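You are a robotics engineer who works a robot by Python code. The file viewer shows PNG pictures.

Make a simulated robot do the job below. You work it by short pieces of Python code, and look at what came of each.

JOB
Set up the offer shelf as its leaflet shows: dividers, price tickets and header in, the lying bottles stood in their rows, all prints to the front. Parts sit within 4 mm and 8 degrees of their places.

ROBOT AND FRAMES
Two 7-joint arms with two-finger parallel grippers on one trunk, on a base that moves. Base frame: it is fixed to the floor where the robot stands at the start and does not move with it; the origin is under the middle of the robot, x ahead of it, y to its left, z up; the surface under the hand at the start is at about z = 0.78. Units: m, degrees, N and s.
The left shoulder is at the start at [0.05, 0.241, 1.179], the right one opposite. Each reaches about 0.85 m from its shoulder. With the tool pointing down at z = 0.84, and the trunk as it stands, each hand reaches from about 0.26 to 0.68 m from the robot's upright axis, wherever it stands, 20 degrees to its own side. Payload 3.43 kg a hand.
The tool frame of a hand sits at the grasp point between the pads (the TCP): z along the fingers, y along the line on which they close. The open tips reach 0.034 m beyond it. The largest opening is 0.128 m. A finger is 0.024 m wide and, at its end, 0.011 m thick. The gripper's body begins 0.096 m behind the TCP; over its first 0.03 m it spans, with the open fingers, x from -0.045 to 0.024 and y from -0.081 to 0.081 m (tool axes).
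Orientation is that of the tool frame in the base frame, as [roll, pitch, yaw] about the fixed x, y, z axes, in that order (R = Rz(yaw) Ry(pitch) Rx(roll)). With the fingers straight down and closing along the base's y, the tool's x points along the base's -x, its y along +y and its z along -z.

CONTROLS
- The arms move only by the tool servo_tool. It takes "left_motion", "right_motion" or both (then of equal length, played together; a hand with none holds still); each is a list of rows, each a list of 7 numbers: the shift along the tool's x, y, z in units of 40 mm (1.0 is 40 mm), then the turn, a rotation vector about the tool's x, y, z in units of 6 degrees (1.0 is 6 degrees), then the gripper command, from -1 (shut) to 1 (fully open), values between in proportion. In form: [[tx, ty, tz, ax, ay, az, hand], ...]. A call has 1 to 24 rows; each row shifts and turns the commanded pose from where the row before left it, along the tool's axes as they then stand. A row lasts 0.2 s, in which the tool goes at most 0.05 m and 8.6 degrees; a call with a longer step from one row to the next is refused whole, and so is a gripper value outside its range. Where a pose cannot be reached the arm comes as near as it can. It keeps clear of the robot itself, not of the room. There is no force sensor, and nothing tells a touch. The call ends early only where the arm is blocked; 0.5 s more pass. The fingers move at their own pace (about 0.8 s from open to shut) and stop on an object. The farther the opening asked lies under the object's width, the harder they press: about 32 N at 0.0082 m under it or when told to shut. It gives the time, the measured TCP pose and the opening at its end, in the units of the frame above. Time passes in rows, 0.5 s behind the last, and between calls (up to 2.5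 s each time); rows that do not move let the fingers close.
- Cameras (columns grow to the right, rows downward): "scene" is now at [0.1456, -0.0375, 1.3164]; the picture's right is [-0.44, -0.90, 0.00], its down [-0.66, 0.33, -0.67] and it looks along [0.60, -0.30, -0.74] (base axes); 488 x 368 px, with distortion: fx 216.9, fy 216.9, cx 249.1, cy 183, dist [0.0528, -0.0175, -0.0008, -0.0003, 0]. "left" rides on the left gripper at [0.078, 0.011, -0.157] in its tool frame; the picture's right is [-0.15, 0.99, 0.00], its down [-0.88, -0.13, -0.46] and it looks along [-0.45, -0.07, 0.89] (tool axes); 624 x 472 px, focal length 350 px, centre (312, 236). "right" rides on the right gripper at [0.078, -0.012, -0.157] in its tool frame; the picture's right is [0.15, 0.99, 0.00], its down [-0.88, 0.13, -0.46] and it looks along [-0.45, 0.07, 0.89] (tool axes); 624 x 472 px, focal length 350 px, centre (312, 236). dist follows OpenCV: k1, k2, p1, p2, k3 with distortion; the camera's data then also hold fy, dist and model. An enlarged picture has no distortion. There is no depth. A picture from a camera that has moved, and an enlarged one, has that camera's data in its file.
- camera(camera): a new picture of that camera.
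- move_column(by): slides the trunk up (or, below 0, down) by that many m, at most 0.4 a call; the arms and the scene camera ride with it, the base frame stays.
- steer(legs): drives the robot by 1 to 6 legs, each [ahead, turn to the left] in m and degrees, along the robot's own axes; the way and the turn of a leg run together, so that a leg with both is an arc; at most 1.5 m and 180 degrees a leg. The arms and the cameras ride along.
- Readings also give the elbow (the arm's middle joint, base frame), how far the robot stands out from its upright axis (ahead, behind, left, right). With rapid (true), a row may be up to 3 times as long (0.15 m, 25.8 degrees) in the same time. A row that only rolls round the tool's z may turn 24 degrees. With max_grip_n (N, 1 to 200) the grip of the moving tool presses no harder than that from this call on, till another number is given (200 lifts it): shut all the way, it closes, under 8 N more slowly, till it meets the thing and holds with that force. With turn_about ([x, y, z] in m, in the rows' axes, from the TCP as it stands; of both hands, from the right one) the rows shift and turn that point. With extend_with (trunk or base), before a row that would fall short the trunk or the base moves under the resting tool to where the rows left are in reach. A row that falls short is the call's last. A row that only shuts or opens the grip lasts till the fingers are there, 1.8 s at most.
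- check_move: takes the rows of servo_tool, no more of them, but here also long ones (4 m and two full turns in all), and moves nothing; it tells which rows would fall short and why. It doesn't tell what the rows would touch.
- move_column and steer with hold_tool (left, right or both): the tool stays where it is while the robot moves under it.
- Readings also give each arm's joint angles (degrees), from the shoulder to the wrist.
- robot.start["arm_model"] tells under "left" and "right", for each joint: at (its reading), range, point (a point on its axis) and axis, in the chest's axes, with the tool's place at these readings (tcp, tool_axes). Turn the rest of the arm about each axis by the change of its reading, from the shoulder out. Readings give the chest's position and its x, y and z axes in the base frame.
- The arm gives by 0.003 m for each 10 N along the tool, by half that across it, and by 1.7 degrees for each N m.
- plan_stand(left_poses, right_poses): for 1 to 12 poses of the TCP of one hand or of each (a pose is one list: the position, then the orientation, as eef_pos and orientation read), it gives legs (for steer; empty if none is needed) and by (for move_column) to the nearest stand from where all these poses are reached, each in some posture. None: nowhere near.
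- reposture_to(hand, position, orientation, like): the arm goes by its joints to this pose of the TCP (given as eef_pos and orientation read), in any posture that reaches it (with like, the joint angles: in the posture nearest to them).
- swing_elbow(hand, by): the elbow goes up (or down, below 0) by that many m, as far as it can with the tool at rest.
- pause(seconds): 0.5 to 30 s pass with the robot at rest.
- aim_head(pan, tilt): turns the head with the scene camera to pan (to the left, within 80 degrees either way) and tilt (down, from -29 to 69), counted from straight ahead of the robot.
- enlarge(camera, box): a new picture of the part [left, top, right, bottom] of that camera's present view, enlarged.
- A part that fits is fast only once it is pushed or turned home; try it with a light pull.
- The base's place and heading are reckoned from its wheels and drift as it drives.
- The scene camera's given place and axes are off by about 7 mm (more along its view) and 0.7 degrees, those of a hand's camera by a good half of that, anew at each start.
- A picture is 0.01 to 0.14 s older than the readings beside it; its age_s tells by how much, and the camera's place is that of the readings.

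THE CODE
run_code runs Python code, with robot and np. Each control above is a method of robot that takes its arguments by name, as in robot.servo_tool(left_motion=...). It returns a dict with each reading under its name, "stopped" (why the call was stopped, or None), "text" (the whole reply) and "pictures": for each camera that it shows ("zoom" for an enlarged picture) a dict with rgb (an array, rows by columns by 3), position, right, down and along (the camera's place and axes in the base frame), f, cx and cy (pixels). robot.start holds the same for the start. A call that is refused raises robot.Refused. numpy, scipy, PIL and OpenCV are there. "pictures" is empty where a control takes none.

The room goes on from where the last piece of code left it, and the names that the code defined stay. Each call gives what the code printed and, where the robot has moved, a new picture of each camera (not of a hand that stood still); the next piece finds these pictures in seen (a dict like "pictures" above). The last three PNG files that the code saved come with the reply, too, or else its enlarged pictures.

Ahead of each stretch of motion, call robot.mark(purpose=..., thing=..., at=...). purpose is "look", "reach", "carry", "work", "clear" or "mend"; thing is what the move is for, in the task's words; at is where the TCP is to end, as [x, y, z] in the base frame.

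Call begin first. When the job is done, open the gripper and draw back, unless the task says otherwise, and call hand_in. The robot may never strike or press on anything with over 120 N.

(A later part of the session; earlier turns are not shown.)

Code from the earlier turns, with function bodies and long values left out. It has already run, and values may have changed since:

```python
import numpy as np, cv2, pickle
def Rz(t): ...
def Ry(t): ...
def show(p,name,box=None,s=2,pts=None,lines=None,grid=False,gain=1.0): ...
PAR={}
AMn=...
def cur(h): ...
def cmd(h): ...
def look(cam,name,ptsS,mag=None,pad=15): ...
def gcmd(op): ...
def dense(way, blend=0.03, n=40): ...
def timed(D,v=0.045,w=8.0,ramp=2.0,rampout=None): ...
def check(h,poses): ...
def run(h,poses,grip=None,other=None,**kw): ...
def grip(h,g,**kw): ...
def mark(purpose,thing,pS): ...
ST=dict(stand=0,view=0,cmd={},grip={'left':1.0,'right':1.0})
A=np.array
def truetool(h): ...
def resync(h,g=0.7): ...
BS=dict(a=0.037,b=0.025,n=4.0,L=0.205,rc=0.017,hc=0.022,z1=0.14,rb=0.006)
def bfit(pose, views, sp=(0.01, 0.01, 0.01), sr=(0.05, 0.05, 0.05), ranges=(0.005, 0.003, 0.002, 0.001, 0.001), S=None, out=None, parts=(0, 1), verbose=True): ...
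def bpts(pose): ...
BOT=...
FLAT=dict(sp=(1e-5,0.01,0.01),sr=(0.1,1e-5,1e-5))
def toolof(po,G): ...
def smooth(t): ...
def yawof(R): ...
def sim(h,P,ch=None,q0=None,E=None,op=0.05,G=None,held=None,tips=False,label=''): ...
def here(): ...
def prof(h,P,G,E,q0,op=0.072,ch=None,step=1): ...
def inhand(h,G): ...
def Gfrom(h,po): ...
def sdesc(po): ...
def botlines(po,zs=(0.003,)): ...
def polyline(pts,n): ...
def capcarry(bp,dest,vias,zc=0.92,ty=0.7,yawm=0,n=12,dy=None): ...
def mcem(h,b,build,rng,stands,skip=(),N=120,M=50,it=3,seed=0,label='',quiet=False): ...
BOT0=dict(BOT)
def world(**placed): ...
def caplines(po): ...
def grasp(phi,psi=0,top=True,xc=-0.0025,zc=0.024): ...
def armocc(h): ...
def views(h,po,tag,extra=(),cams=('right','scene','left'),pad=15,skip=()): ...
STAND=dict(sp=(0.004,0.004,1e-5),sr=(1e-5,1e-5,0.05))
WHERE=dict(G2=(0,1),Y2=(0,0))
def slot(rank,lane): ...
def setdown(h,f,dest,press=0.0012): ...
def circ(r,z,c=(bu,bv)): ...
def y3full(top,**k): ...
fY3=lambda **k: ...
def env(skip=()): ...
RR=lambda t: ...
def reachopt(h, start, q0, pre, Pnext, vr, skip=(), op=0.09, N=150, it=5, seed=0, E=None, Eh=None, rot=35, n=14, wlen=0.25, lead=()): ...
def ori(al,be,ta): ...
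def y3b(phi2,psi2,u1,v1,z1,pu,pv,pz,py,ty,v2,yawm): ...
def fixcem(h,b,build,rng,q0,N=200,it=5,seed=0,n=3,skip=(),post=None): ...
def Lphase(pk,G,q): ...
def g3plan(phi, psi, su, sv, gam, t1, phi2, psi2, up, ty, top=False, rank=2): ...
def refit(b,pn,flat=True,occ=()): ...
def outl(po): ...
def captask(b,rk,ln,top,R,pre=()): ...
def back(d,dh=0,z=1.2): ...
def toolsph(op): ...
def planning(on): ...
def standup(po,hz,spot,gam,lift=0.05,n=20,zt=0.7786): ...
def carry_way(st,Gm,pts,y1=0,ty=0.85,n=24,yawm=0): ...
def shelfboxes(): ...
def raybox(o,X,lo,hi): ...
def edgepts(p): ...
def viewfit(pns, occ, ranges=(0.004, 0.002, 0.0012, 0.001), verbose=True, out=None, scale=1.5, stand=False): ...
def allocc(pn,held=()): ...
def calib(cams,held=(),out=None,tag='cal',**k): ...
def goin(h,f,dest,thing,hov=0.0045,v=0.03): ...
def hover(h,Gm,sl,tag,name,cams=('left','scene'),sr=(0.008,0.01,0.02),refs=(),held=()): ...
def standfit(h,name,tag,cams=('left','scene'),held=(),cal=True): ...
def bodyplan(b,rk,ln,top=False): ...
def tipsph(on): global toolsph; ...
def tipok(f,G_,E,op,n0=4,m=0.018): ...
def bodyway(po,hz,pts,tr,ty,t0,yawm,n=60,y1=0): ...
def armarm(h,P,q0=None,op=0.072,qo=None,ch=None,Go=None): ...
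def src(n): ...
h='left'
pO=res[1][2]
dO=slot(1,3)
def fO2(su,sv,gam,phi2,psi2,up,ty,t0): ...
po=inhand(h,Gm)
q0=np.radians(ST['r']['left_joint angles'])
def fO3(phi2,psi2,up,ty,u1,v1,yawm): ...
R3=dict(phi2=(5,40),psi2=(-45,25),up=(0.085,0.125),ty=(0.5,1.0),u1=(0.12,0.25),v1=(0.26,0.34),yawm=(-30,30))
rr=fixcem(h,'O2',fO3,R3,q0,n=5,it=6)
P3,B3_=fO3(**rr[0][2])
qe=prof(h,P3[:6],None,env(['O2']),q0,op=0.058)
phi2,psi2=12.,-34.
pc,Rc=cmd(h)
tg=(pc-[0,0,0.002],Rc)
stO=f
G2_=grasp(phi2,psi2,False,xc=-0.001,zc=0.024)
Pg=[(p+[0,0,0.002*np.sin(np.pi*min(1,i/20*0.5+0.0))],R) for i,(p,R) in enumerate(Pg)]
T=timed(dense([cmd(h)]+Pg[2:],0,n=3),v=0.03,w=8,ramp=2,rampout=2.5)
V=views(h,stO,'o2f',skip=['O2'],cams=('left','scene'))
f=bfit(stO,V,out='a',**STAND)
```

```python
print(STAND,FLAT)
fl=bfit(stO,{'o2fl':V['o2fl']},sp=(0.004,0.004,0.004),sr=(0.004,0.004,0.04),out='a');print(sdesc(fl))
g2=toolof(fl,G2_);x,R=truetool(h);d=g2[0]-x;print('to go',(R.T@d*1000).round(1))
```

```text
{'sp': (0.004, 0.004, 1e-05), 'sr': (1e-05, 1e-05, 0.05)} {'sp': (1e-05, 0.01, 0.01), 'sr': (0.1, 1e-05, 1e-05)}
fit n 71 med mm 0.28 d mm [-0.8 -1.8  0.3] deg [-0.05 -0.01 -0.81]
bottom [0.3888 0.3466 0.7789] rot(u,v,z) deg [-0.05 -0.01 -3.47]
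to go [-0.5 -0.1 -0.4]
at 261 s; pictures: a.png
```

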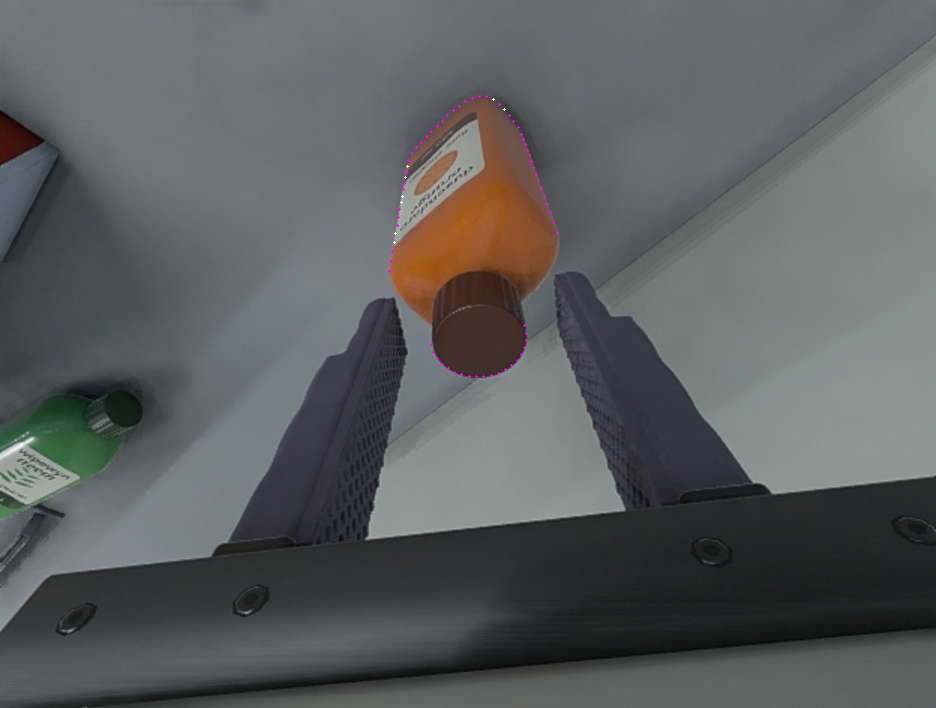

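```python
grip(h,-1)
V=views(h,fl,'o2g',skip=['O2'],cams=('left',))
fl=bfit(fl,V,sp=(0.002,0.002,0.002),sr=(0.01,0.01,0.03),ranges=(0.003,0.002,0.001,0.001),out='a');print(sdesc(fl))
Gm=Gfrom(h,fl);resync(h,1.0);ST['inhand']=['O2'];sl=slot(1,3)
pts=[[fl[0][0]-0.002,fl[0][1],0.84],[0.27,0.305,0.895],[0.12,0.262,0.92],[0.008,0.205,0.92],[0.012,-0.125,0.918],[0.092,-0.1275,0.910]]
Pw=carry_way(fl,Gm,pts,ty=0.84,n=40,yawm=-26)
D=dense([cmd(h)]+Pw,0,n=2)
# round the corners
Xs=A([p for p,R in D]);from scipy.ndimage import gaussian_filter1d as gf
Xs2=gf(Xs,0.9,axis=0,mode='nearest');Xs2[:2]=Xs[:2];Xs2[-2:]=Xs[-2:]
T=timed([(x,R) for x,(p,R) in zip(Xs2,D)],v=0.048,ramp=2,rampout=2.5);print(len(T))
q0=np.radians(ST['r']['left_joint angles']);prof(h,T,Gm,env(['O2']),q0,op=0.032);print(armarm(h,T,op=0.032),check(h,T))
```

```text
left t=261.8 S [0.3852 0.3494 0.9879] err mm [-1.1 -1.5 -2.6] deg [-0.08  0.06  0.36] open 0.0324 q [90.3, 80.0, -90.7, 64.7, 90.4, -77.6, -0.5] elbow [0.09 0.54 1.22] chest [0.1576, 0.023, 1.221]
fit n 60 med mm 0.25 d mm [-0.3  0.1  0.6] deg [-0.09 -0.04 -0.21]
bottom [0.3885 0.3466 0.7794] rot(u,v,z) deg [-0.15 -0.05 -3.69]
21
0 [0.385 0.349 0.999] hand 103 body   wall   held  10 table  tilt  0 arm 149 jm 36 [92, 80, -90, 64, 90, -79, -2]
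1 [0.381 0.348 1.033] hand 104 body   wall   held  44 table  tilt  0 arm 151 jm 30 [95, 80, -88, 64, 89, -85, -6]
2 [0.351 0.337 1.064] hand 131 body   wall   held  74 table  tilt  0 arm 176 jm 25 [99, 82, -86, 73, 88, -90, -5]
3 [0.311 0.324 1.083] hand 139 body   hdr    held  76 Y1c    tilt  0 arm 211 jm 21 [101, 85, -85, 83, 89, -94, -2]
4 [0.271 0.31  1.1  ] hand 118 tip    panel  held  74 Y1c    tilt  0 arm 220 jm 18 [103, 87, -83, 92, 91, -97, 2]
5 [0.228 0.297 1.11 ] hand  96 tip    panel  held  74 Y1     tilt  0 arm 220 jm 15 [104, 89, -82, 102, 93, -100, 7]
6 [0.185 0.284 1.117] hand  90 tip    panel  held  70 panel  tilt  0 arm 225 jm 14 [105, 89, -81, 110, 96, -101, 14]
7 [0.141 0.272 1.124] hand 101 tip    panel  held  63 tray   tilt  0 arm 230 jm 13 [107, 89, -80, 118, 99, -102, 21]
8 [0.099 0.255 1.128] hand 110 tip    panel  held  50 Y3     tilt  0 arm 234 jm 12 [108, 86, -79, 125, 102, -103, 31]
9 [0.058 0.235 1.128] hand 111 tip    Y3c    held  33 Y3     tilt  0 arm 240 jm 13 [108, 81, -78, 130, 104, -102, 42]
10 [0.019 0.21  1.128] hand 111 tip    Y3c    held  24 tray   tilt  0 arm 252 jm 11 [109, 74, -78, 133, 106, -101, 55]
11 [0.006 0.167 1.128] hand  99 tip    Y3c    held  23 tray   tilt  0 arm 246 jm 15 [108, 64, -80, 129, 103, -100, 64]
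12 [0.007 0.122 1.128] hand  95 tip    Y3c    held  22 tray   tilt  0 arm 221 jm 16 [108, 55, -82, 122, 100, -99, 69]
13 [0.007 0.076 1.128] hand 100 tip    Y3c    held  22 tray   tilt  0 arm 200 jm 16 [107, 46, -84, 114, 97, -99, 72]
14 [0.007 0.03  1.127] hand 113 tip    B2c    held  22 tray   tilt  0 arm 184 jm 17 [106, 38, -85, 104, 95, -98, 75]
15 [ 0.008 -0.016  1.127] hand  97 tip    B2c    held  22 tray   tilt  0 arm 165 jm 17 [106, 30, -87, 94, 93, -98, 77]
16 [ 0.008 -0.062  1.127] hand  95 tip    B2c    held  21 tray   tilt  0 arm 157 jm 18 [106, 21, -88, 81, 92, -97, 77]
17 [ 0.013 -0.107  1.126] hand  99 tip    B2c    held  21 tray   tilt  0 arm 160 jm 19 [105, 13, -89, 66, 90, -96, 72]
18 [ 0.052 -0.124  1.122] hand  87 tip    B2c    held  14 B2     tilt  0 arm 160 jm 20 [104, 10, -90, 55, 89, -95, 62]
19 [ 0.08  -0.125  1.119] hand  81 tip    O3c    held  13 B2     tilt  0 arm 158 jm 21 [103, 10, -90, 49, 88, -94, 57]
20 [ 0.089 -0.125  1.118] hand  76 tip    O3c    held  13 tray   tilt  0 arm 158 jm 21 [103, 10, -90, 47, 88, -94, 55]
err 5.827871778512089e-06
(0.15, 'body', 'tip', 17) every row is in reach
at 262 s; pictures: scene, left, a.png
```

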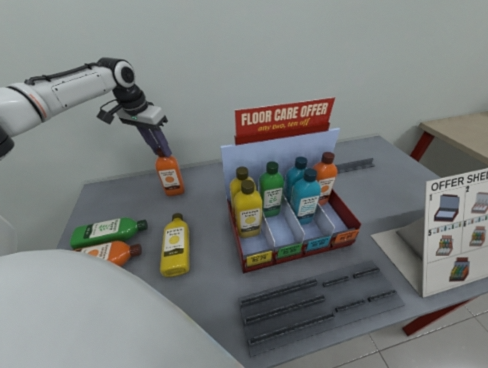

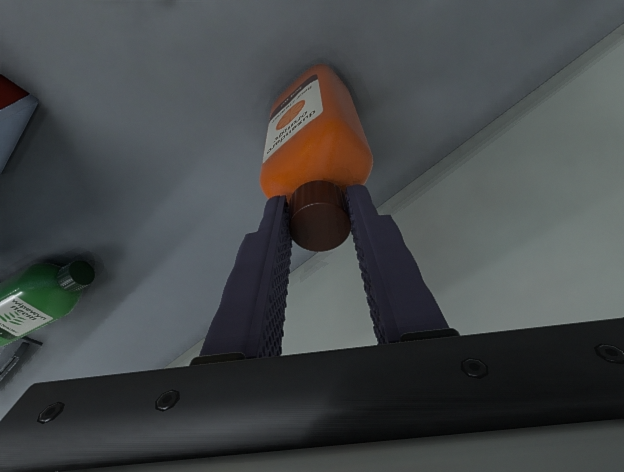

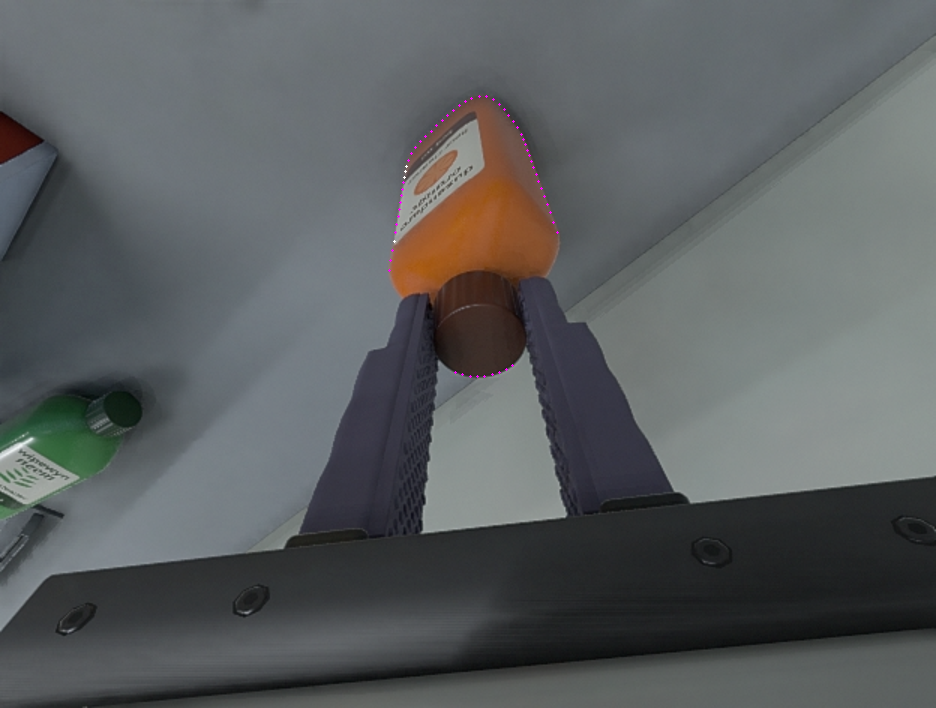

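```python
def smoothway(start,Pw,sg=0.9,**k):
    D=dense([start]+Pw,0,n=2);Xs=A([p for p,R in D]);X2=gf(Xs,sg,axis=0,mode='nearest');X2[:2]=Xs[:2];X2[-2:]=Xs[-2:]
    return timed([(x,R) for x,(p,R) in zip(X2,D)],**k)
pts=[[fl[0][0]-0.002,fl[0][1],0.84],[0.27,0.305,0.895],[0.12,0.262,0.92],[0.008,0.205,0.92],[0.008,-0.136,0.918],[0.092,-0.1285,0.910]]
T=smoothway(cmd(h),carry_way(fl,Gm,pts,ty=0.84,n=40,yawm=-26),v=0.048,ramp=2,rampout=4.5);print(len(T))
sim(h,T[1:],E=env(['O2']),op=0.032,G=Gm)
mark('carry','orange bottle',toolof(sl,Gm)[0])
run(h,T,-1);BOT['O2']=inhand(h,Gm)
f=hover(h,Gm,sl,'o2h','O2',cams=('left','scene','right'))
```

```text
22
 n 21 err 0.0000 q [103, 10, -90, 47, 88, -94, 55] {'arm': (0.151, ('wrist', 'wall', 0)), 'hand': (0.0826, ('body', 'hdr', 20)), 'self': (0.1244, 10), 'held': (0.013, ('tray', 20)), 'jm': (10.6702, (4, 9)), 'ext': (0.0352, 20)}
left t=266.8 S [ 0.0887 -0.1248  1.1198] err mm [-0.   1.7  1.3] deg [0.24 0.18 0.05] open 0.0324 q [103.9, 9.9, -91.1, 47.1, 89.5, -93.6, 55.3] elbow [0.02 0.2  1.3 ] chest [0.1581, 0.0225, 1.2209]
viewfit ['call'] n [23] med 0.06 [-0.3  0.1  0.  -0.2 -0.4 -0.1]
viewfit ['cals'] n [212] med 0.12 [-0.1  0.1 -0.5 -0.4 -0.1  0. ]
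viewfit ['calr'] n [189] med 0.08 [ 0.6  0.6 -0.3 -1.3  2.4 -0.1]
  o2hl off [-11.1   1.7  92. ] cap [-10.7   1.   92. ] n 53
  o2hs off [-12.1   2.3  91.6] cap [-11.2   1.7  91.6] n 58
  o2hr off [-13.5   0.2  91.4] cap [-12.4  -0.4  91.4] n 102
fit n 212 med mm 0.46 d mm [ 0.   0.1 -0.4] deg [-0.13  0.16 -0.19]
kin off [-11.1   1.5  91.7] [0.23 0.16 0.06] 
 bottom [ 0.0914 -0.1262  0.9109] rot(u,v,z) deg [ 0.1   0.31 -0.14] off mm [-11.4   1.3  91.3] cap [-10.3   1.   91.3] sd [0.3 0.2 0.5]
at 267 s; pictures: scene, left, a.png
```

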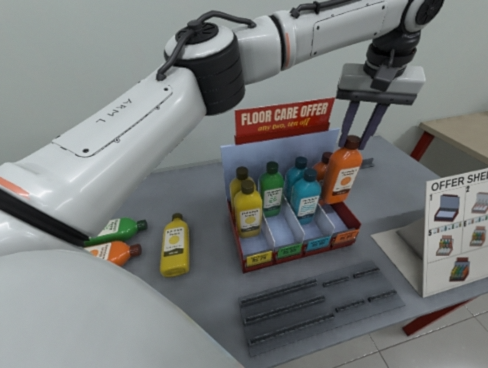

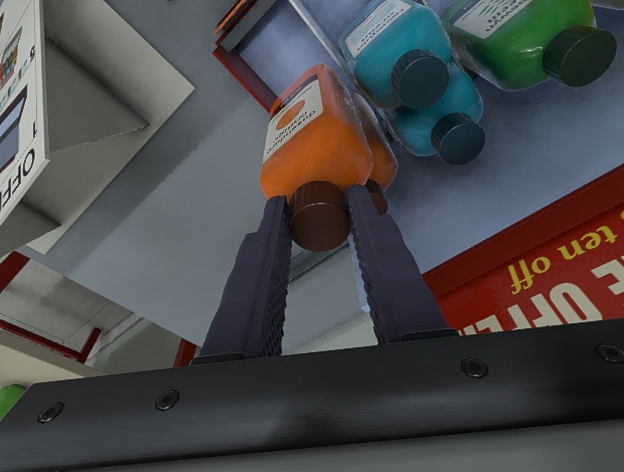

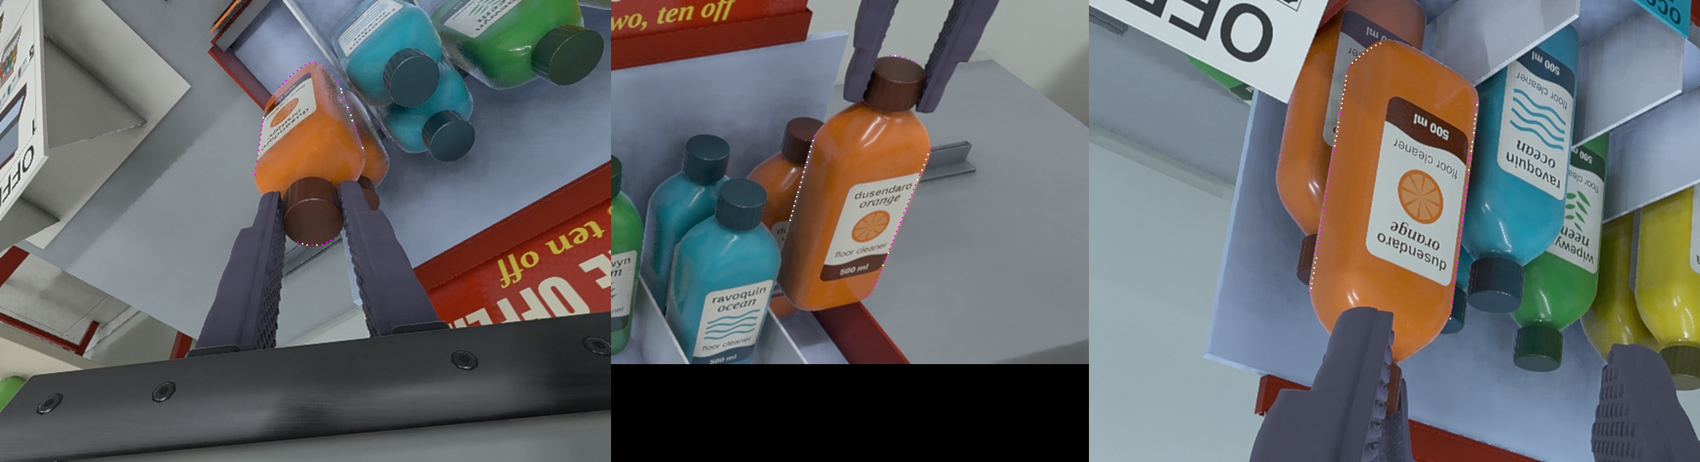

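```python
fm=(f[0]+[-0.0005,0,0],f[1])
goin(h,fm,sl,'orange bottle')
f=hover(h,Gm,sl,'o2i','O2',cams=('left','scene','right'))
```

```text
left t=268.8 S [ 0.0998 -0.1258  1.0341] err mm [ 0.4 -0.   1.1] deg [-0.17 -0.11 -0.14] open 0.0324 q [96.5, 12.4, -94.3, 51.6, 86.4, -85.3, 57.9] elbow [0.04 0.2  1.26] chest [0.1583, 0.0218, 1.2195]
viewfit ['call'] n [36] med 0.14 [ 0.6 -0.2  0.1 -0.2  0.5  0.7]
viewfit ['cals'] n [190] med 0.15 [-0.2  0.1 -0.6 -0.4 -0.1 -0.1]
viewfit ['calr'] n [178] med 0.06 [ 0.7  0.6 -0.1 -1.4  2.4 -0.2]
  o2il off [0.6 0.3 6. ] cap [-0.2  0.   6. ] n 39
  o2is off [-0.6  0.7  5.3] cap [-1.4  0.6  5.3] n 25
  o2ir off [-1.8 -2.1  5.3] cap [-2.3 -1.4  5.3] n 58
fit n 123 med mm 0.54 d mm [ 0.  -0.2 -0.3] deg [-0.02  0.02  0.15]
kin off [ 0.5 -0.2  5.8] [-0.   -0.23  0.02] 
 bottom [ 0.1033 -0.1279  0.825 ] rot(u,v,z) deg [-0.02 -0.2   0.17] off mm [ 0.5 -0.4  5.4] cap [-0.2 -0.4  5.4] sd [0.3 0.3 0.6]
at 269 s; pictures: scene, left, a.png
```

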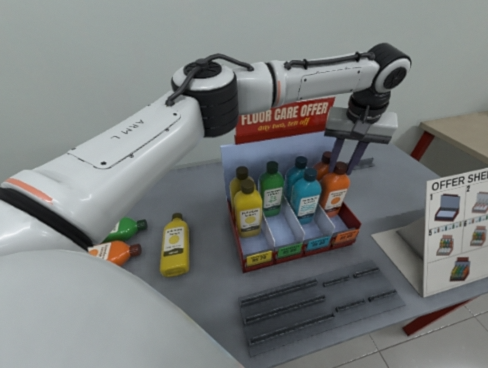

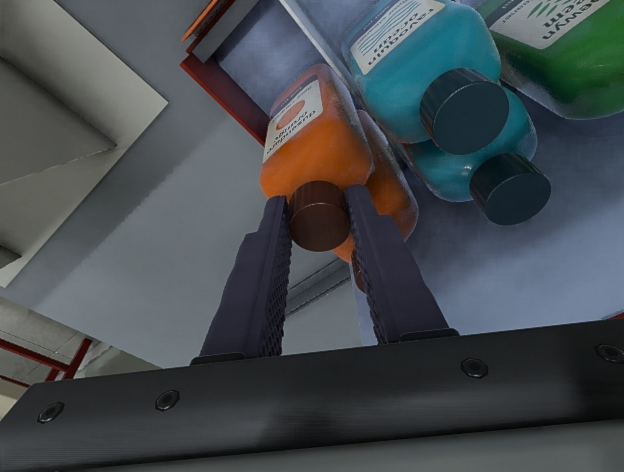

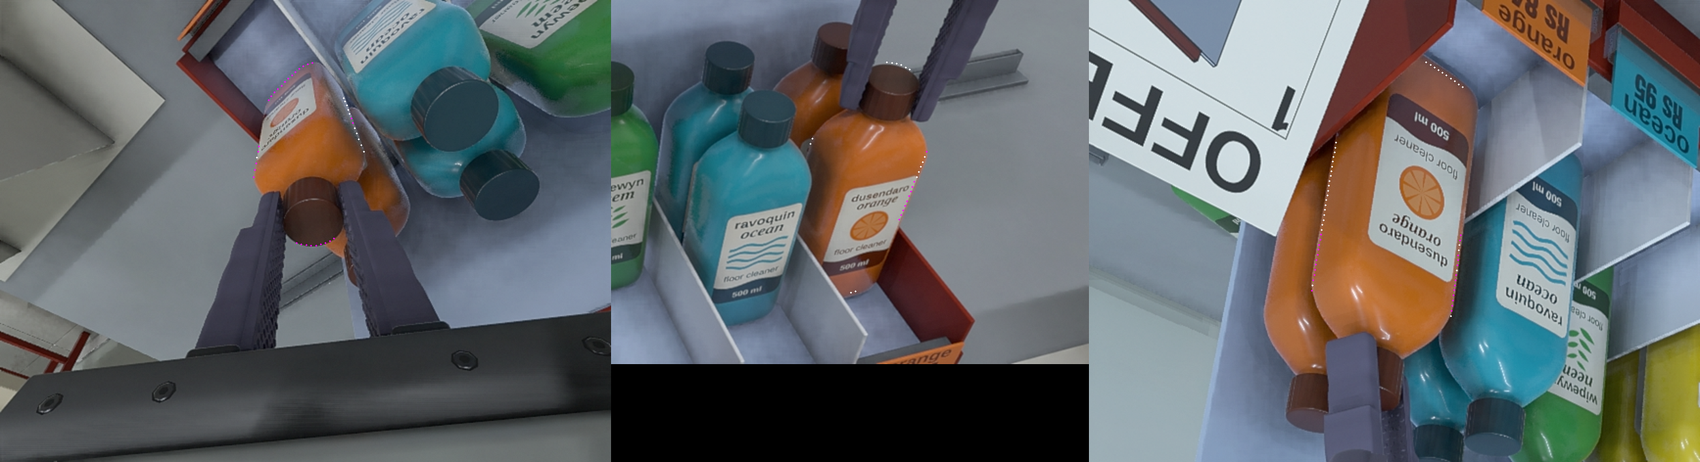

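```python
fm=(sl[0]+A([0.0002,-0.0002,0.0046]),f[1])
setdown(h,fm,sl,press=0.0012)
look('scene','s',bpts(sl),pad=5);show('s','a',s=2,gain=1.3,lines=botlines(sl));look('right','r',bpts(sl),pad=5);show('r','b',s=1.5,gain=1.3,lines=botlines(sl))
```

```text
left t=269.5 S [ 0.1005 -0.1269  1.0296] err mm [ 0.2 -1.3  1.3] deg [-0.02 -0.2   0.17] open 0.0324 q [97.2, 12.3, -96.3, 51.4, 88.1, -84.2, 57.8] elbow [0.04 0.2  1.25] chest [0.1583, 0.0225, 1.2179]
at 270 s; pictures: scene, left, a.png, b.png
```

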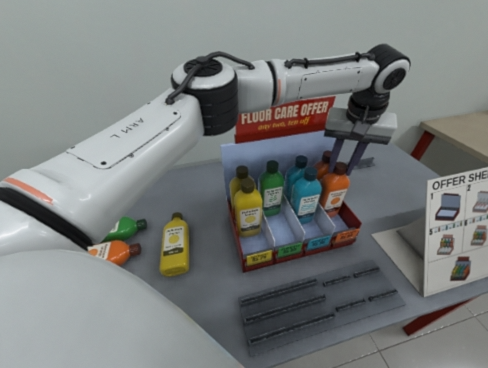

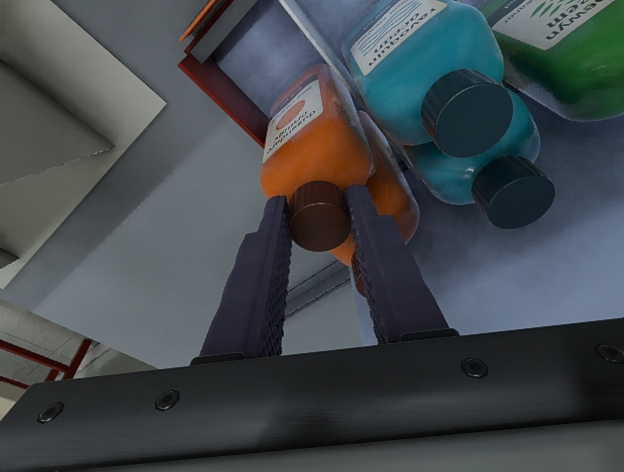

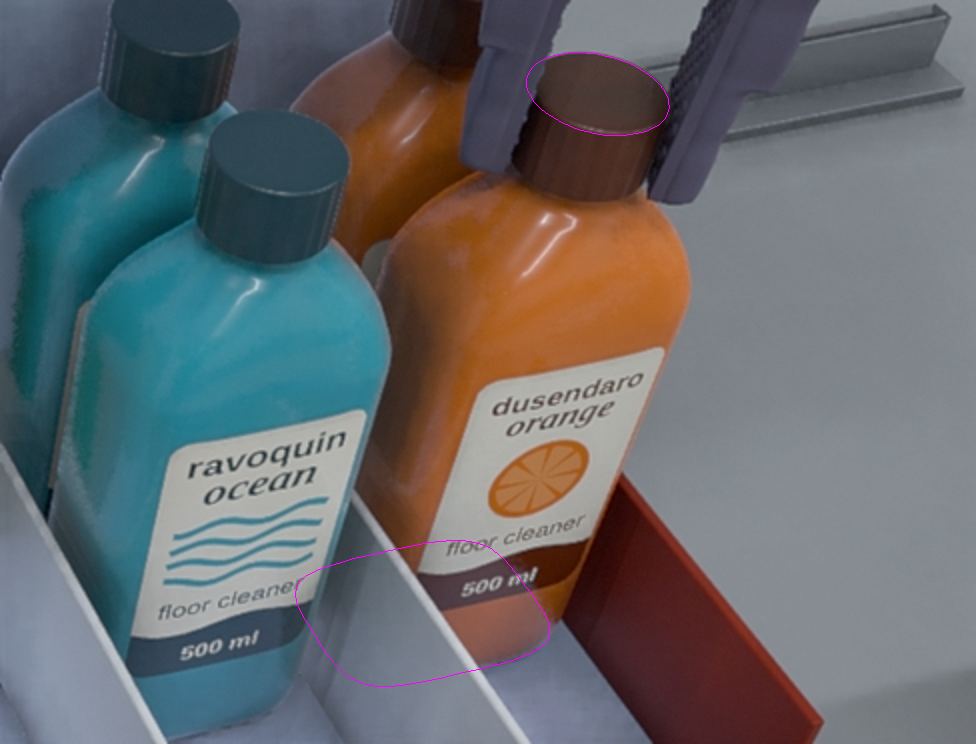

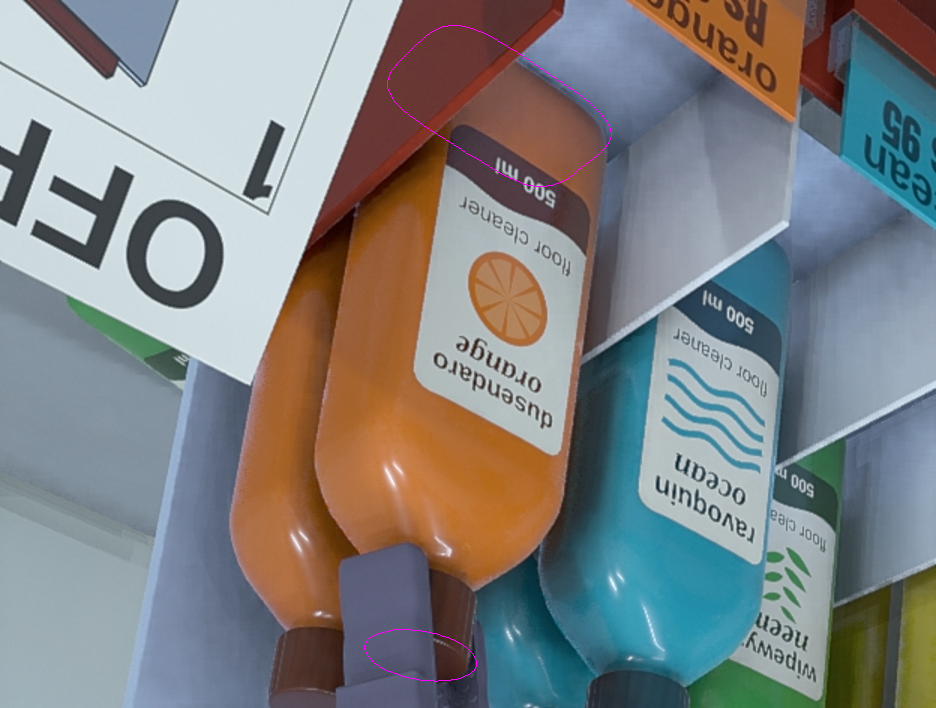

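```python
mark('clear','orange bottle',cur(h)[0]+[0,0,0.05])
grip(h,gcmd(0.044))
WHERE['O2']=(1,3);BOT0['O2']=slot(1,3);ST['inhand']=[];world();planning(True)
fG=lambda **k:g3plan(top=False,rank=1,**k)
RG=dict(phi=(25,65),psi=(-30,5),su=(0.3,0.42),sv=(0.2,0.34),gam=(-100,-20),t1=(0,0.5),phi2=(5,35),psi2=(-50,20),up=(0.08,0.12),ty=(0.5,1.0))
res=[]
for sd in range(4):
    rG=mcem(h,'G3',fG,RG,here(),N=200,M=90,it=6,seed=sd);res+=rG[0][:1]
planning(False)
```

```text
left t=270.7 S [ 0.1    -0.1271  1.0289] err mm [-0.4 -1.5  0.6] deg [-0.07 -0.29  0.17] open 0.0446 q [97.0, 12.3, -96.3, 51.4, 88.0, -84.1, 57.8] elbow [0.04 0.2  1.25] chest [0.158, 0.0228, 1.2179]
G3 0.85 7s 
      0 [0.8 0.8 2.4 0.7 0.7] {'phi': 45.945, 'psi': -23.268, 'su': 0.304, 'sv': 0.281, 'gam': -58.587, 't1': 0.183, 'phi2': 5.932, 'psi2': -28.136, 'up': 0.092, 'ty': 1.0} [69, 54, -95, 53, 145, -32, 78] [117, 40, -120, 93, 104, -76, 70]
G3 0.84 7s 
      0 [0.9 0.8 2.  0.8 0.7] {'phi': 46.086, 'psi': -23.188, 'su': 0.343, 'sv': 0.34, 'gam': -47.199, 't1': 0.0, 'phi2': 14.748, 'psi2': -45.826, 'up': 0.089, 'ty': 0.724} [66, 54, -89, 53, 139, -33, 81] [120, 45, -122, 104, 95, -68, 60]
G3 0.84 8s 
      0 [0.9 0.8 1.8 0.7 0.8] {'phi': 46.343, 'psi': -22.849, 'su': 0.357, 'sv': 0.34, 'gam': -44.104, 't1': 0.204, 'phi2': 13.829, 'psi2': -17.903, 'up': 0.095, 'ty': 0.589} [69, 54, -96, 53, 145, -32, 79] [114, 42, -115, 100, 92, -79, 89]
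G3 0.85 7s 
      0 [0.9 0.8 2.  0.7 0.7] {'phi': 45.331, 'psi': -23.832, 'su': 0.347, 'sv': 0.334, 'gam': -78.773, 't1': 0.017, 'phi2': 8.9, 'psi2': -50.0, 'up': 0.115, 'ty': 0.777} [67, 54, -93, 53, 145, -32, 77] [121, 42, -125, 97, 105, -69, 49]
at 271 s; pictures: scene, left
```

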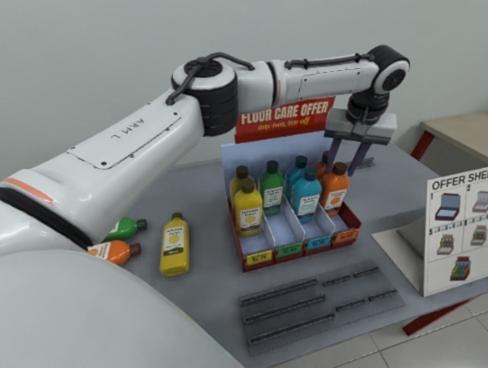

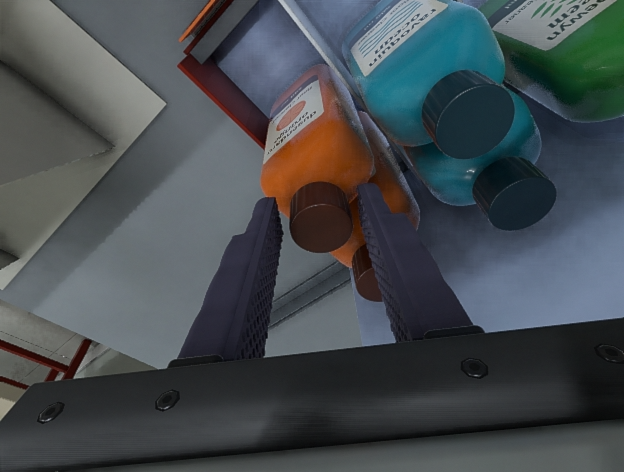

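```python
r=res[1];pG=r[2];PG,BG=fG(**pG);print(len(PG))
GG=grasp(pG['phi'],pG['psi'],False)
qe=prof(h,PG[:14],GG,env(['G3']),r[4],op=0.044)
qe=prof(h,PG[14:18],None,env(['G3']),qe,op=0.05)
qe=prof(h,PG[18:],grasp(pG['phi2'],pG['psi2'],False),env(['G3']),qe,op=0.032)
N,lo,hi=env();print([(n,l.round(3).tolist(),u.round(3).tolist()) for n,l,u in zip(N,lo,hi) if n[0] not in 'BYGO'])
```

```text
31
0 [0.322 0.042 0.861] hand  19 body   panel  held  29 panel  tilt 90 arm  47 jm 25 [66, 54, -89, 53, 139, -33, 81]
1 [0.325 0.016 0.818] hand  -2 tip    table  held  -0 table  tilt 90 arm  32 jm 21 [61, 43, -84, 36, 143, -36, 72]
2 [0.326 0.025 0.836] hand  16 tip    table  held   1 table  tilt 85 arm  31 jm 29 [68, 47, -93, 45, 135, -34, 84]
3 [0.329 0.05  0.864] hand  22 body   panel  held   2 table  tilt 77 arm  31 jm 40 [79, 52, -106, 55, 124, -35, 99]
4 [0.335 0.092 0.886] hand  25 body   panel  held   3 table  tilt 70 arm  34 jm 34 [88, 57, -113, 62, 115, -38, 107]
5 [0.341 0.139 0.911] hand  26 cam    hdr    held   3 table  tilt 61 arm  54 jm 28 [97, 61, -119, 68, 106, -46, 113]
6 [0.354 0.185 0.936] hand  33 cam    hdr    held   4 table  tilt 52 arm  72 jm 24 [103, 63, -123, 70, 100, -55, 111]
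7 [0.367 0.227 0.958] hand  41 cam    panel  held   3 table  tilt 41 arm  83 jm 22 [109, 65, -125, 71, 93, -62, 105]
8 [0.373 0.264 0.974] hand  40 cam    panel  held   3 table  tilt 31 arm  88 jm 19 [114, 68, -128, 76, 83, -67, 100]
9 [0.371 0.295 0.983] hand  49 cam    panel  held   2 table  tilt 21 arm  95 jm 16 [119, 74, -131, 86, 72, -70, 97]
10 [0.36  0.321 0.986] hand  78 cam    panel  held   0 table  tilt 13 arm 111 jm 13 [123, 81, -134, 97, 58, -72, 93]
11 [0.346 0.339 0.986] hand  87 body   panel  held  -1 table  tilt  6 arm 121 jm 12 [125, 89, -135, 106, 47, -74, 90]
12 [0.333 0.341 0.984] hand  79 body   panel  held  -2 table  tilt  2 arm 129 jm 11 [125, 93, -136, 112, 39, -74, 88]
13 [0.327 0.339 0.983] hand  77 body   panel  held  -2 table  tilt  0 arm 131 jm 11 [124, 95, -136, 114, 36, -74, 88]
err 7.132974619084069e-05
0 [0.33  0.34  0.985] hand  91 body   panel  arm 148 jm 15 [127, 97, -132, 110, 48, -71, 72]
1 [0.333 0.341 0.986] hand 104 body   panel  arm 164 jm 17 [128, 96, -130, 103, 61, -71, 57]
2 [0.336 0.342 0.987] hand 115 body   panel  arm 176 jm 18 [129, 92, -129, 95, 73, -73, 44]
3 [0.339 0.341 0.988] hand 123 body   panel  arm 182 jm 16 [128, 87, -131, 85, 85, -75, 32]
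err 2.8405089065369957e-06
0 [0.339 0.341 1.046] hand 144 body   panel  held  55 table  tilt  0 arm 202 jm 21 [133, 86, -126, 84, 85, -84, 29]
1 [0.308 0.333 1.078] hand 139 body   hdr    held  66 Y1c    tilt  0 arm 209 jm 23 [138, 88, -123, 91, 84, -92, 31]
2 [0.254 0.319 1.093] hand 116 body   hdr    held  61 Y1c    tilt  0 arm 211 jm 17 [141, 91, -121, 104, 85, -98, 36]
3 [0.2   0.304 1.107] hand 100 tip    panel  held  67 Y1     tilt  0 arm 223 jm 13 [143, 93, -119, 114, 88, -102, 41]
4 [0.147 0.29  1.122] hand 103 tip    panel  held  81 Y1     tilt  0 arm 241 jm 10 [145, 92, -116, 123, 93, -105, 47]
5 [0.096 0.268 1.13 ] hand 126 tip    Y3c    held  64 tray   tilt  0 arm 250 jm 12 [146, 87, -115, 130, 100, -103, 54]
6 [0.048 0.236 1.13 ] hand 113 tip    Y3c    held  37 Y3     tilt  0 arm 257 jm  9 [146, 79, -115, 135, 105, -97, 62]
7 [0.012 0.198 1.13 ] hand 111 tip    Y3c    held  23 tray   tilt  0 arm 264 jm  9 [144, 68, -115, 135, 108, -90, 69]
8 [0.015 0.141 1.13 ] hand  93 tip    Y3c    held  23 tray   tilt  0 arm 248 jm 18 [139, 57, -115, 126, 107, -84, 70]
9 [0.018 0.083 1.13 ] hand  94 tip    Y3c    held  23 tray   tilt  0 arm 243 jm 28 [134, 46, -115, 116, 106, -80, 69]
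10 [0.04  0.045 1.128] hand  96 tip    Y3c    held  22 tray   tilt  0 arm 225 jm 32 [131, 41, -115, 107, 106, -79, 65]
11 [0.097 0.045 1.124] hand  71 tip    hdr    held  10 G2     tilt  0 arm 187 jm 30 [128, 44, -117, 99, 104, -79, 55]
12 [0.1   0.045 1.029] hand  12 tip    G2c    held -64 tray   tilt  0 arm 114 jm 25 [120, 45, -122, 104, 95, -68, 60]
err 3.1334332868318594e-06
[('table', [-0.21, -0.7, 0.7], [0.532, 0.7, 0.779]), ('wall', [0.55, -2.0, 0.0], [0.7, 2.0, 2.0]), ('tray', [-0.011, -0.173, 0.78], [0.21, 0.173, 0.895]), ('panel', [0.2, -0.173, 0.78], [0.211, 0.173, 1.07]), ('hdr', [0.2, -0.135, 1.07], [0.212, 0.135, 1.164]), ('hstand', [0.31, -0.5, 0.78], [0.37, -0.22, 0.81]), ('rack', [-0.18, -0.2, 0.78], [-0.06, 0.2, 0.805]), ('leaf0', [-0.172, -0.675, 0.78], [0.025, -0.25, 0.834]), ('leaf1', [-0.143, -0.675, 0.78], [0.005, -0.25, 0.888]), ('leaf2', [-0.114, -0.675, 0.78], [-0.015, -0.25, 0.942]), ('leaf3', [-0.085, -0.675, 0.78], [-0.015, -0.25, 0.996]), ('leaf4', [-0.056, -0.675, 0.78], [-0.015, -0.25, 1.05])]
at 271 s; pictures: none, as the robot has not moved
```

```python
dG=slot(1,1)
def g3one(phi,psi,su,sv,gam,t1,tl,u1,v1,z1,up,ty,tr,yawm,top=False):
    po=BOT['G3'];G=grasp(phi,psi,top);g=toolof(po,G);P=[(g[0]-g[1][:,2]*0.035+[0,0,0.02],g[1]),g];B=[None,None];x,R=po;e0=x+R[:,0]*BS['b'];e1=A([su,sv,e0[2]])
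    for t in np.linspace(0,1,11)[1:]:
        s=t**1.3;a=0.08*min(1,t*6)+0.92*max(0,(t-t1)/(1-t1));R2=Rz(np.radians(gam*smooth((t-0.3)/0.7)))@R@Ry(-np.radians(90-tl)*a);bp=(e0+(e1-e0)*s-R2[:,0]*BS['b'],R2);P.append(toolof(bp,G));B.append(bp)
    cm=A([0,0,0.186]);c0=bp[0]+bp[1]@cm;y0=yawof(R@Ry(-np.pi/2))+gam
    pts=[c0,[c0[0]+(u1-c0[0])*0.15,max(c0[1],0.25)+0.01,0.186+0.85],[u1,v1,z1+0.186],[dG[0][0]-up,0.2,1.106],[dG[0][0]-up,dG[0][1]+0.005,1.106],[dG[0][0]-0.003,dG[0][1],1.096]]
    for p,f in polyline(pts,18):
        R2=Rz(np.radians(y0*(1-smooth(f/ty))+yawm*np.sin(np.pi*min(1,f/0.9))))@Ry(np.radians(tl)*(1-smooth(f/tr)));c=(p-R2@cm,R2);P.append(toolof(c,G));B.append(c)
    P.append(toolof(dG,G));B.append(None);return P,B
planning(True)
R1=dict(phi=(36,58),psi=(-28,-12),su=(0.28,0.38),sv=(0.1,0.3),gam=(-80,10),t1=(0,0.4),tl=(5,20),u1=(0.1,0.25),v1=(0.25,0.34),z1=(0.89,0.94),up=(0.085,0.11),ty=(0.3,1.0),tr=(0.2,0.7),yawm=(-50,50))
res1=[]
for sd in range(3):
    rG=mcem(h,'G3',g3one,R1,here(),N=300,M=100,it=8,seed=sd);res1+=rG[0][:1]
planning(False)
```

```text
G3 0.77 11s 
      0 [0.7 1.  0.9 0.7 0.7] {'phi': 42.894, 'psi': -25.83, 'su': 0.28, 'sv': 0.267, 'gam': -17.984, 't1': 0.346, 'tl': 14.387, 'u1': 0.221, 'v1': 0.26, 'z1': 0.916, 'up': 0.093, 'ty': 0.994, 'tr': 0.534, 'yawm': 46.135} [67, 54, -97, 52, 157, -31, 65] [118, 39, -126, 124, 56, -79, 116]
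G3 0.72 11s 
      0 [0.6 1.1 0.8 0.6 0.9] {'phi': 40.822, 'psi': -27.785, 'su': 0.311, 'sv': 0.3, 'gam': -29.368, 't1': 0.259, 'tl': 5.068, 'u1': 0.143, 'v1': 0.262, 'z1': 0.924, 'up': 0.086, 'ty': 0.903, 'tr': 0.419, 'yawm': 50.0} [59, 54, -82, 52, 149, -32, 64] [117, 42, -124, 124, 58, -78, 111]
G3  --  2s {('hand', 'hdr'): 200, ('hand', 'panel'): 55}
at 271 s; pictures: none, as the robot has not moved
```

```python
r=res1[0];p1=r[2];P1,B1_=g3one(**p1);GG=grasp(p1['phi'],p1['psi'],False)
qe=prof(h,P1,GG,env(['G3']),r[4],op=0.034)
print(np.degrees(AMn['left']['rg']).round(0).tolist())
print(toolsph(0.044))
s=open('lib7.py').read();i=s.find('def cbatch');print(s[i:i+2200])
```

```text
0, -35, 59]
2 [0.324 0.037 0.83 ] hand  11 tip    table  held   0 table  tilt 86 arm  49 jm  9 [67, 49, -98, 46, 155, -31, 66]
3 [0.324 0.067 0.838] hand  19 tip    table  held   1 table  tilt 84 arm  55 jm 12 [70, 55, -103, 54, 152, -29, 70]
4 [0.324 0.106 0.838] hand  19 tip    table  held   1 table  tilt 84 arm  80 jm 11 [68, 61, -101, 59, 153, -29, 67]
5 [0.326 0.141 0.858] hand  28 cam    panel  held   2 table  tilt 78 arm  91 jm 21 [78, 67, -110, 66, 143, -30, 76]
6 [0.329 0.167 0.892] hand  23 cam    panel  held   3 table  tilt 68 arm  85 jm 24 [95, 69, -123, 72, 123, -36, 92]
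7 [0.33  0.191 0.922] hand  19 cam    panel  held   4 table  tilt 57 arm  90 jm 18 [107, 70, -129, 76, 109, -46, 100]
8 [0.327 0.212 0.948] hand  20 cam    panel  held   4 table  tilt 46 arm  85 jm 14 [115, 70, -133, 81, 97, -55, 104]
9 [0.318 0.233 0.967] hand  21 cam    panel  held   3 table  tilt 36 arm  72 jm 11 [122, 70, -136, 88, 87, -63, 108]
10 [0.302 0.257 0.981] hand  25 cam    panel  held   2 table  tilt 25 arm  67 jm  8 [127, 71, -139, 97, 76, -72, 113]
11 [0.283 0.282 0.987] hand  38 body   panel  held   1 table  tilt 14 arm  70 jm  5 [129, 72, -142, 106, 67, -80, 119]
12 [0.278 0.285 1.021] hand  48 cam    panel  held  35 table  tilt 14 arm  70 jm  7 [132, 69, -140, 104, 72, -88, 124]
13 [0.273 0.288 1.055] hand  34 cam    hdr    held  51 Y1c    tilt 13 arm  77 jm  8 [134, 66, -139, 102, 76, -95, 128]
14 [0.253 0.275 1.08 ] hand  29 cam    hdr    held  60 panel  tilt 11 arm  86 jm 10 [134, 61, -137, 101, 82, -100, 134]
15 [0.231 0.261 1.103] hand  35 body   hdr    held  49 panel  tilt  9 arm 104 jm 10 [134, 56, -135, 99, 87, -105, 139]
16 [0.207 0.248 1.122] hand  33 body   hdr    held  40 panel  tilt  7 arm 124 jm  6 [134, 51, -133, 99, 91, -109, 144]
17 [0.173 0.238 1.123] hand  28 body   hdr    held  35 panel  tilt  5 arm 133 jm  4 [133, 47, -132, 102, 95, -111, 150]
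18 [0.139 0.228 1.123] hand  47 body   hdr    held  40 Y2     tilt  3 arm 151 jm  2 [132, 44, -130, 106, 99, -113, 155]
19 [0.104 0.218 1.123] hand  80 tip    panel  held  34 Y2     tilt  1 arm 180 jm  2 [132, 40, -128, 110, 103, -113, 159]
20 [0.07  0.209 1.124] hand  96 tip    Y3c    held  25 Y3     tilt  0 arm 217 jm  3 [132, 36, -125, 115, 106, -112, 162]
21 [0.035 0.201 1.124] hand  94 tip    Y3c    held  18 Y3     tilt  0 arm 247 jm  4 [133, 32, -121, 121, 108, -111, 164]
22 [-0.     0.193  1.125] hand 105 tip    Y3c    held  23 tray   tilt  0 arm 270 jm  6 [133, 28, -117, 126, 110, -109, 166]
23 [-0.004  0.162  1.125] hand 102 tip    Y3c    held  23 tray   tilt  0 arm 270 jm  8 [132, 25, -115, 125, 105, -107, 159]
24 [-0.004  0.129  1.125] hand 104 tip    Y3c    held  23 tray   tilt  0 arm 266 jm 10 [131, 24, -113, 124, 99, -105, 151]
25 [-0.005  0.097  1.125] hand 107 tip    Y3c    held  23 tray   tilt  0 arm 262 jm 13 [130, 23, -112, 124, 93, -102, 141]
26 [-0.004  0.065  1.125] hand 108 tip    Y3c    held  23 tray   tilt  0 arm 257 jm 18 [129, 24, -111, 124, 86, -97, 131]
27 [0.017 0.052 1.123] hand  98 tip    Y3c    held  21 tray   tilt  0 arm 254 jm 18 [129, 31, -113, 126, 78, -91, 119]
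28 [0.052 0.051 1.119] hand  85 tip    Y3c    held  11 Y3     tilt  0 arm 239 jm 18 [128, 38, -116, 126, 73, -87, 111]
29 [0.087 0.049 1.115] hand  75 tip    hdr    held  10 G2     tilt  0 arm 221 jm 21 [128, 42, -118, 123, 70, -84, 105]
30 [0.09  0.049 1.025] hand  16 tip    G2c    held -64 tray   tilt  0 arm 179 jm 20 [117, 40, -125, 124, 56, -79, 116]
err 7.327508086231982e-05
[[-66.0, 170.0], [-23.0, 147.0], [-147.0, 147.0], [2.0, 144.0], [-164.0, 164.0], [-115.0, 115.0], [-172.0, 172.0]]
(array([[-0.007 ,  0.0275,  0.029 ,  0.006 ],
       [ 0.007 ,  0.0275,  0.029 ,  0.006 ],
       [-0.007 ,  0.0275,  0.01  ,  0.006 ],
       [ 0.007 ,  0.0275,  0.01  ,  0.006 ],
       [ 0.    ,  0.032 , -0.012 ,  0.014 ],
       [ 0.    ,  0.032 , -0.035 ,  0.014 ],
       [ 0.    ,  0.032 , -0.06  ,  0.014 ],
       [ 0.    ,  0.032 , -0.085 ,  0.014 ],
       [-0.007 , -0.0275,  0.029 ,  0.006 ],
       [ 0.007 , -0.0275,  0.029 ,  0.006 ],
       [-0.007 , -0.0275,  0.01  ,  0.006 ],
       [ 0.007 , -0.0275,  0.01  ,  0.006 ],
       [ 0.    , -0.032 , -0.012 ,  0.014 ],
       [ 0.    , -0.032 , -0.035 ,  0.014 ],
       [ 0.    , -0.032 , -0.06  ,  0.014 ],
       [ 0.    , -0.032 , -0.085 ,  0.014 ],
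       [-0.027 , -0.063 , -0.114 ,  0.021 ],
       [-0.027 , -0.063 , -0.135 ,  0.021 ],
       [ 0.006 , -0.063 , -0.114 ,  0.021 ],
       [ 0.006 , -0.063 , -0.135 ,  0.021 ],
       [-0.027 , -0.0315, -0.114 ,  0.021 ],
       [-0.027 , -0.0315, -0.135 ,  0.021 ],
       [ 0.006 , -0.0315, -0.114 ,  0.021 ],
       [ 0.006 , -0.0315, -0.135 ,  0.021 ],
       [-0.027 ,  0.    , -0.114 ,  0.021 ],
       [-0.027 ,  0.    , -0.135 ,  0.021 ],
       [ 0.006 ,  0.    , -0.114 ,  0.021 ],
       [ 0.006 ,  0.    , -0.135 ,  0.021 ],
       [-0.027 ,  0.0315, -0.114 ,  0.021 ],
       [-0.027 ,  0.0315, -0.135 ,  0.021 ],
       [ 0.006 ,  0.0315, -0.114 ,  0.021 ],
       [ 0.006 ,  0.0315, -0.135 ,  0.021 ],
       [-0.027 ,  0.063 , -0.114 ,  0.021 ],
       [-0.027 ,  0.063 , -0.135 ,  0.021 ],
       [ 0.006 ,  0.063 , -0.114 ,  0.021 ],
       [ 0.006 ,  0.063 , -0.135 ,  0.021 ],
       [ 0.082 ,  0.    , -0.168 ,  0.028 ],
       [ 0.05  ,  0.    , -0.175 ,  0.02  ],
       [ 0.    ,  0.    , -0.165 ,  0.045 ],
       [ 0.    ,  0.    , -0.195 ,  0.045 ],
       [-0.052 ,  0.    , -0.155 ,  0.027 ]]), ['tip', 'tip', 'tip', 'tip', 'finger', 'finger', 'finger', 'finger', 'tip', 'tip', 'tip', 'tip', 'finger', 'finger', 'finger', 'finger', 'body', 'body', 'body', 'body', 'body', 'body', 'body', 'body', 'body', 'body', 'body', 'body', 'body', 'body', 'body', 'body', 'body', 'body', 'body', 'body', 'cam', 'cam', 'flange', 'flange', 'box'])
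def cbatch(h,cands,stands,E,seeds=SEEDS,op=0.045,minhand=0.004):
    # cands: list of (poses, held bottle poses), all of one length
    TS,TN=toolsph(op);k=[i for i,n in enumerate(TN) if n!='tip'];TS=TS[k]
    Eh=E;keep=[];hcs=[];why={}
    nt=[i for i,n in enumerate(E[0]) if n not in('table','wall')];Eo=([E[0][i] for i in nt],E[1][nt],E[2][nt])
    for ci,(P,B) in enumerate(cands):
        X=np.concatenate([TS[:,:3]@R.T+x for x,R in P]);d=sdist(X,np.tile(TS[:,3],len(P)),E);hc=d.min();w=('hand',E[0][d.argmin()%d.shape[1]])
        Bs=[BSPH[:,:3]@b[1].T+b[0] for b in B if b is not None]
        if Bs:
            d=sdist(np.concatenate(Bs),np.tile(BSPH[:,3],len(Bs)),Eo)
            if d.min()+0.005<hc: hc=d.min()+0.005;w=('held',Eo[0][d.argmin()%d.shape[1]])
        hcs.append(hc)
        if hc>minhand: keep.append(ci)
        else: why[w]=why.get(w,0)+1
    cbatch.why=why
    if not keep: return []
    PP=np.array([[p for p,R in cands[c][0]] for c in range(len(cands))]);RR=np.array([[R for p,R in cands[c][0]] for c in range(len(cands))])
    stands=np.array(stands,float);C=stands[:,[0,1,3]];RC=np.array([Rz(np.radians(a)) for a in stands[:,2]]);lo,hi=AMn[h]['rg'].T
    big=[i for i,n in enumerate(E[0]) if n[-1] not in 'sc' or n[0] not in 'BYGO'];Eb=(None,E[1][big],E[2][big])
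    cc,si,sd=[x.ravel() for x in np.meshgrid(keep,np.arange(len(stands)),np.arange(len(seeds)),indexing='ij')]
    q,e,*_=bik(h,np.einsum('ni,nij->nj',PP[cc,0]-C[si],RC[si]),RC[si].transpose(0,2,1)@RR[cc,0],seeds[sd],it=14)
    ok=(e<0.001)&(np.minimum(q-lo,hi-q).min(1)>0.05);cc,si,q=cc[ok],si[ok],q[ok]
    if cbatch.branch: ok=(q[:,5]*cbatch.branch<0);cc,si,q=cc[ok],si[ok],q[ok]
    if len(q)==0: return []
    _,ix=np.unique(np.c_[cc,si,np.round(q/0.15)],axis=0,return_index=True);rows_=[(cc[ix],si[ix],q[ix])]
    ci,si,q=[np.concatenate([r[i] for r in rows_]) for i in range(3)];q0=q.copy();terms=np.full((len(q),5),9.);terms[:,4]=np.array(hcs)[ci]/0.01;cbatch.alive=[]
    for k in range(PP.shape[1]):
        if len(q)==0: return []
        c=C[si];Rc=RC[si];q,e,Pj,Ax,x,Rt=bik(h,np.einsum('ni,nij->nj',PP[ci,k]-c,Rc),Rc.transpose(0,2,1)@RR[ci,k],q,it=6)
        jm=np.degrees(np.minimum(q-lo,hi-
at 271 s; pictures: none, as the robot has not moved
```

```python
print(BS,{k:round(PAR[k],4) for k in('fw','fo','fz')})
def tipz(g,op): x,R=g;return min((x+R@A([a*0.012,b*(op/2+0.011),0.034]))[2] for a in(-1,1) for b in(-1,1))-0.7786
for phi in(40,46,55):
    print(phi,[(psi,round(tipz(toolof(BOT['G3'],grasp(phi,psi,False,xc=0.002,zc=0.0265)),0.043)*1000,1)) for psi in(-24,-21,-18,-15,-12)])
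planning(True)
def g3a(phi,psi):
    g=toolof(BOT['G3'],grasp(phi,psi,False,xc=0.002,zc=0.0265));return [(g[0]-g[1][:,2]*0.035+[0,0,0.02],g[1]),g,(g[0]+[0,0.03,0.02],g[1])],[None]*3
for ps in(-22,-19,-16,-13,-10):
    mcem(h,'G3',g3a,dict(phi=(25,65),psi=(ps,ps+0.01)),here(),N=60,M=30,it=3)
planning(False)
```

```text
{'a': np.float64(0.03584116426428597), 'b': 0.025, 'n': np.float64(3.686199200063359), 'L': 0.1965, 'rc': 0.0165, 'hc': 0.0215, 'z1': 0.14, 'rb': np.float64(0.0075530820028886945)} {'fw': 0.0118, 'fo': 0.0004, 'fz': 0.0341}
40 [(-24, np.float64(0.4)), (-21, np.float64(1.7)), (-18, np.float64(3.1)), (-15, np.float64(4.6)), (-12, np.float64(6.1))]
46 [(-24, np.float64(0.5)), (-21, np.float64(1.8)), (-18, np.float64(3.2)), (-15, np.float64(4.7)), (-12, np.float64(6.2))]
55 [(-24, np.float64(0.9)), (-21, np.float64(2.3)), (-18, np.float64(3.7)), (-15, np.float64(5.1)), (-12, np.float64(6.6))]
G3 0.88 0s 
      0 [1.6 0.8 7.2 0.8 0.8] {'phi': 45.861, 'psi': -21.996} [48, 49, -49, 53, 105, -45, 93] [47, 47, -48, 48, 107, -45, 87]
G3 0.79 0s 
      0 [1.3 0.7 7.5 0.7 0.9] {'phi': 49.026, 'psi': -18.998} [70, 52, -93, 51, 134, -37, 90] [67, 50, -91, 47, 137, -37, 85]
G3 0.65 0s 
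      0 [1.5 0.5 7.5 0.5 1.1] {'phi': 52.709, 'psi': -15.996} [67, 50, -80, 49, 116, -45, 101] [63, 48, -78, 45, 119, -44, 96]
G3 0.35 0s 
      0 [1.3 0.2 7.6 0.2 1.6] {'phi': 54.537, 'psi': -13.0} [66, 46, -73, 44, 109, -52, 104] [63, 45, -71, 40, 111, -50, 99]
G3  --  0s {}
at 271 s; pictures: none, as the robot has not moved
```

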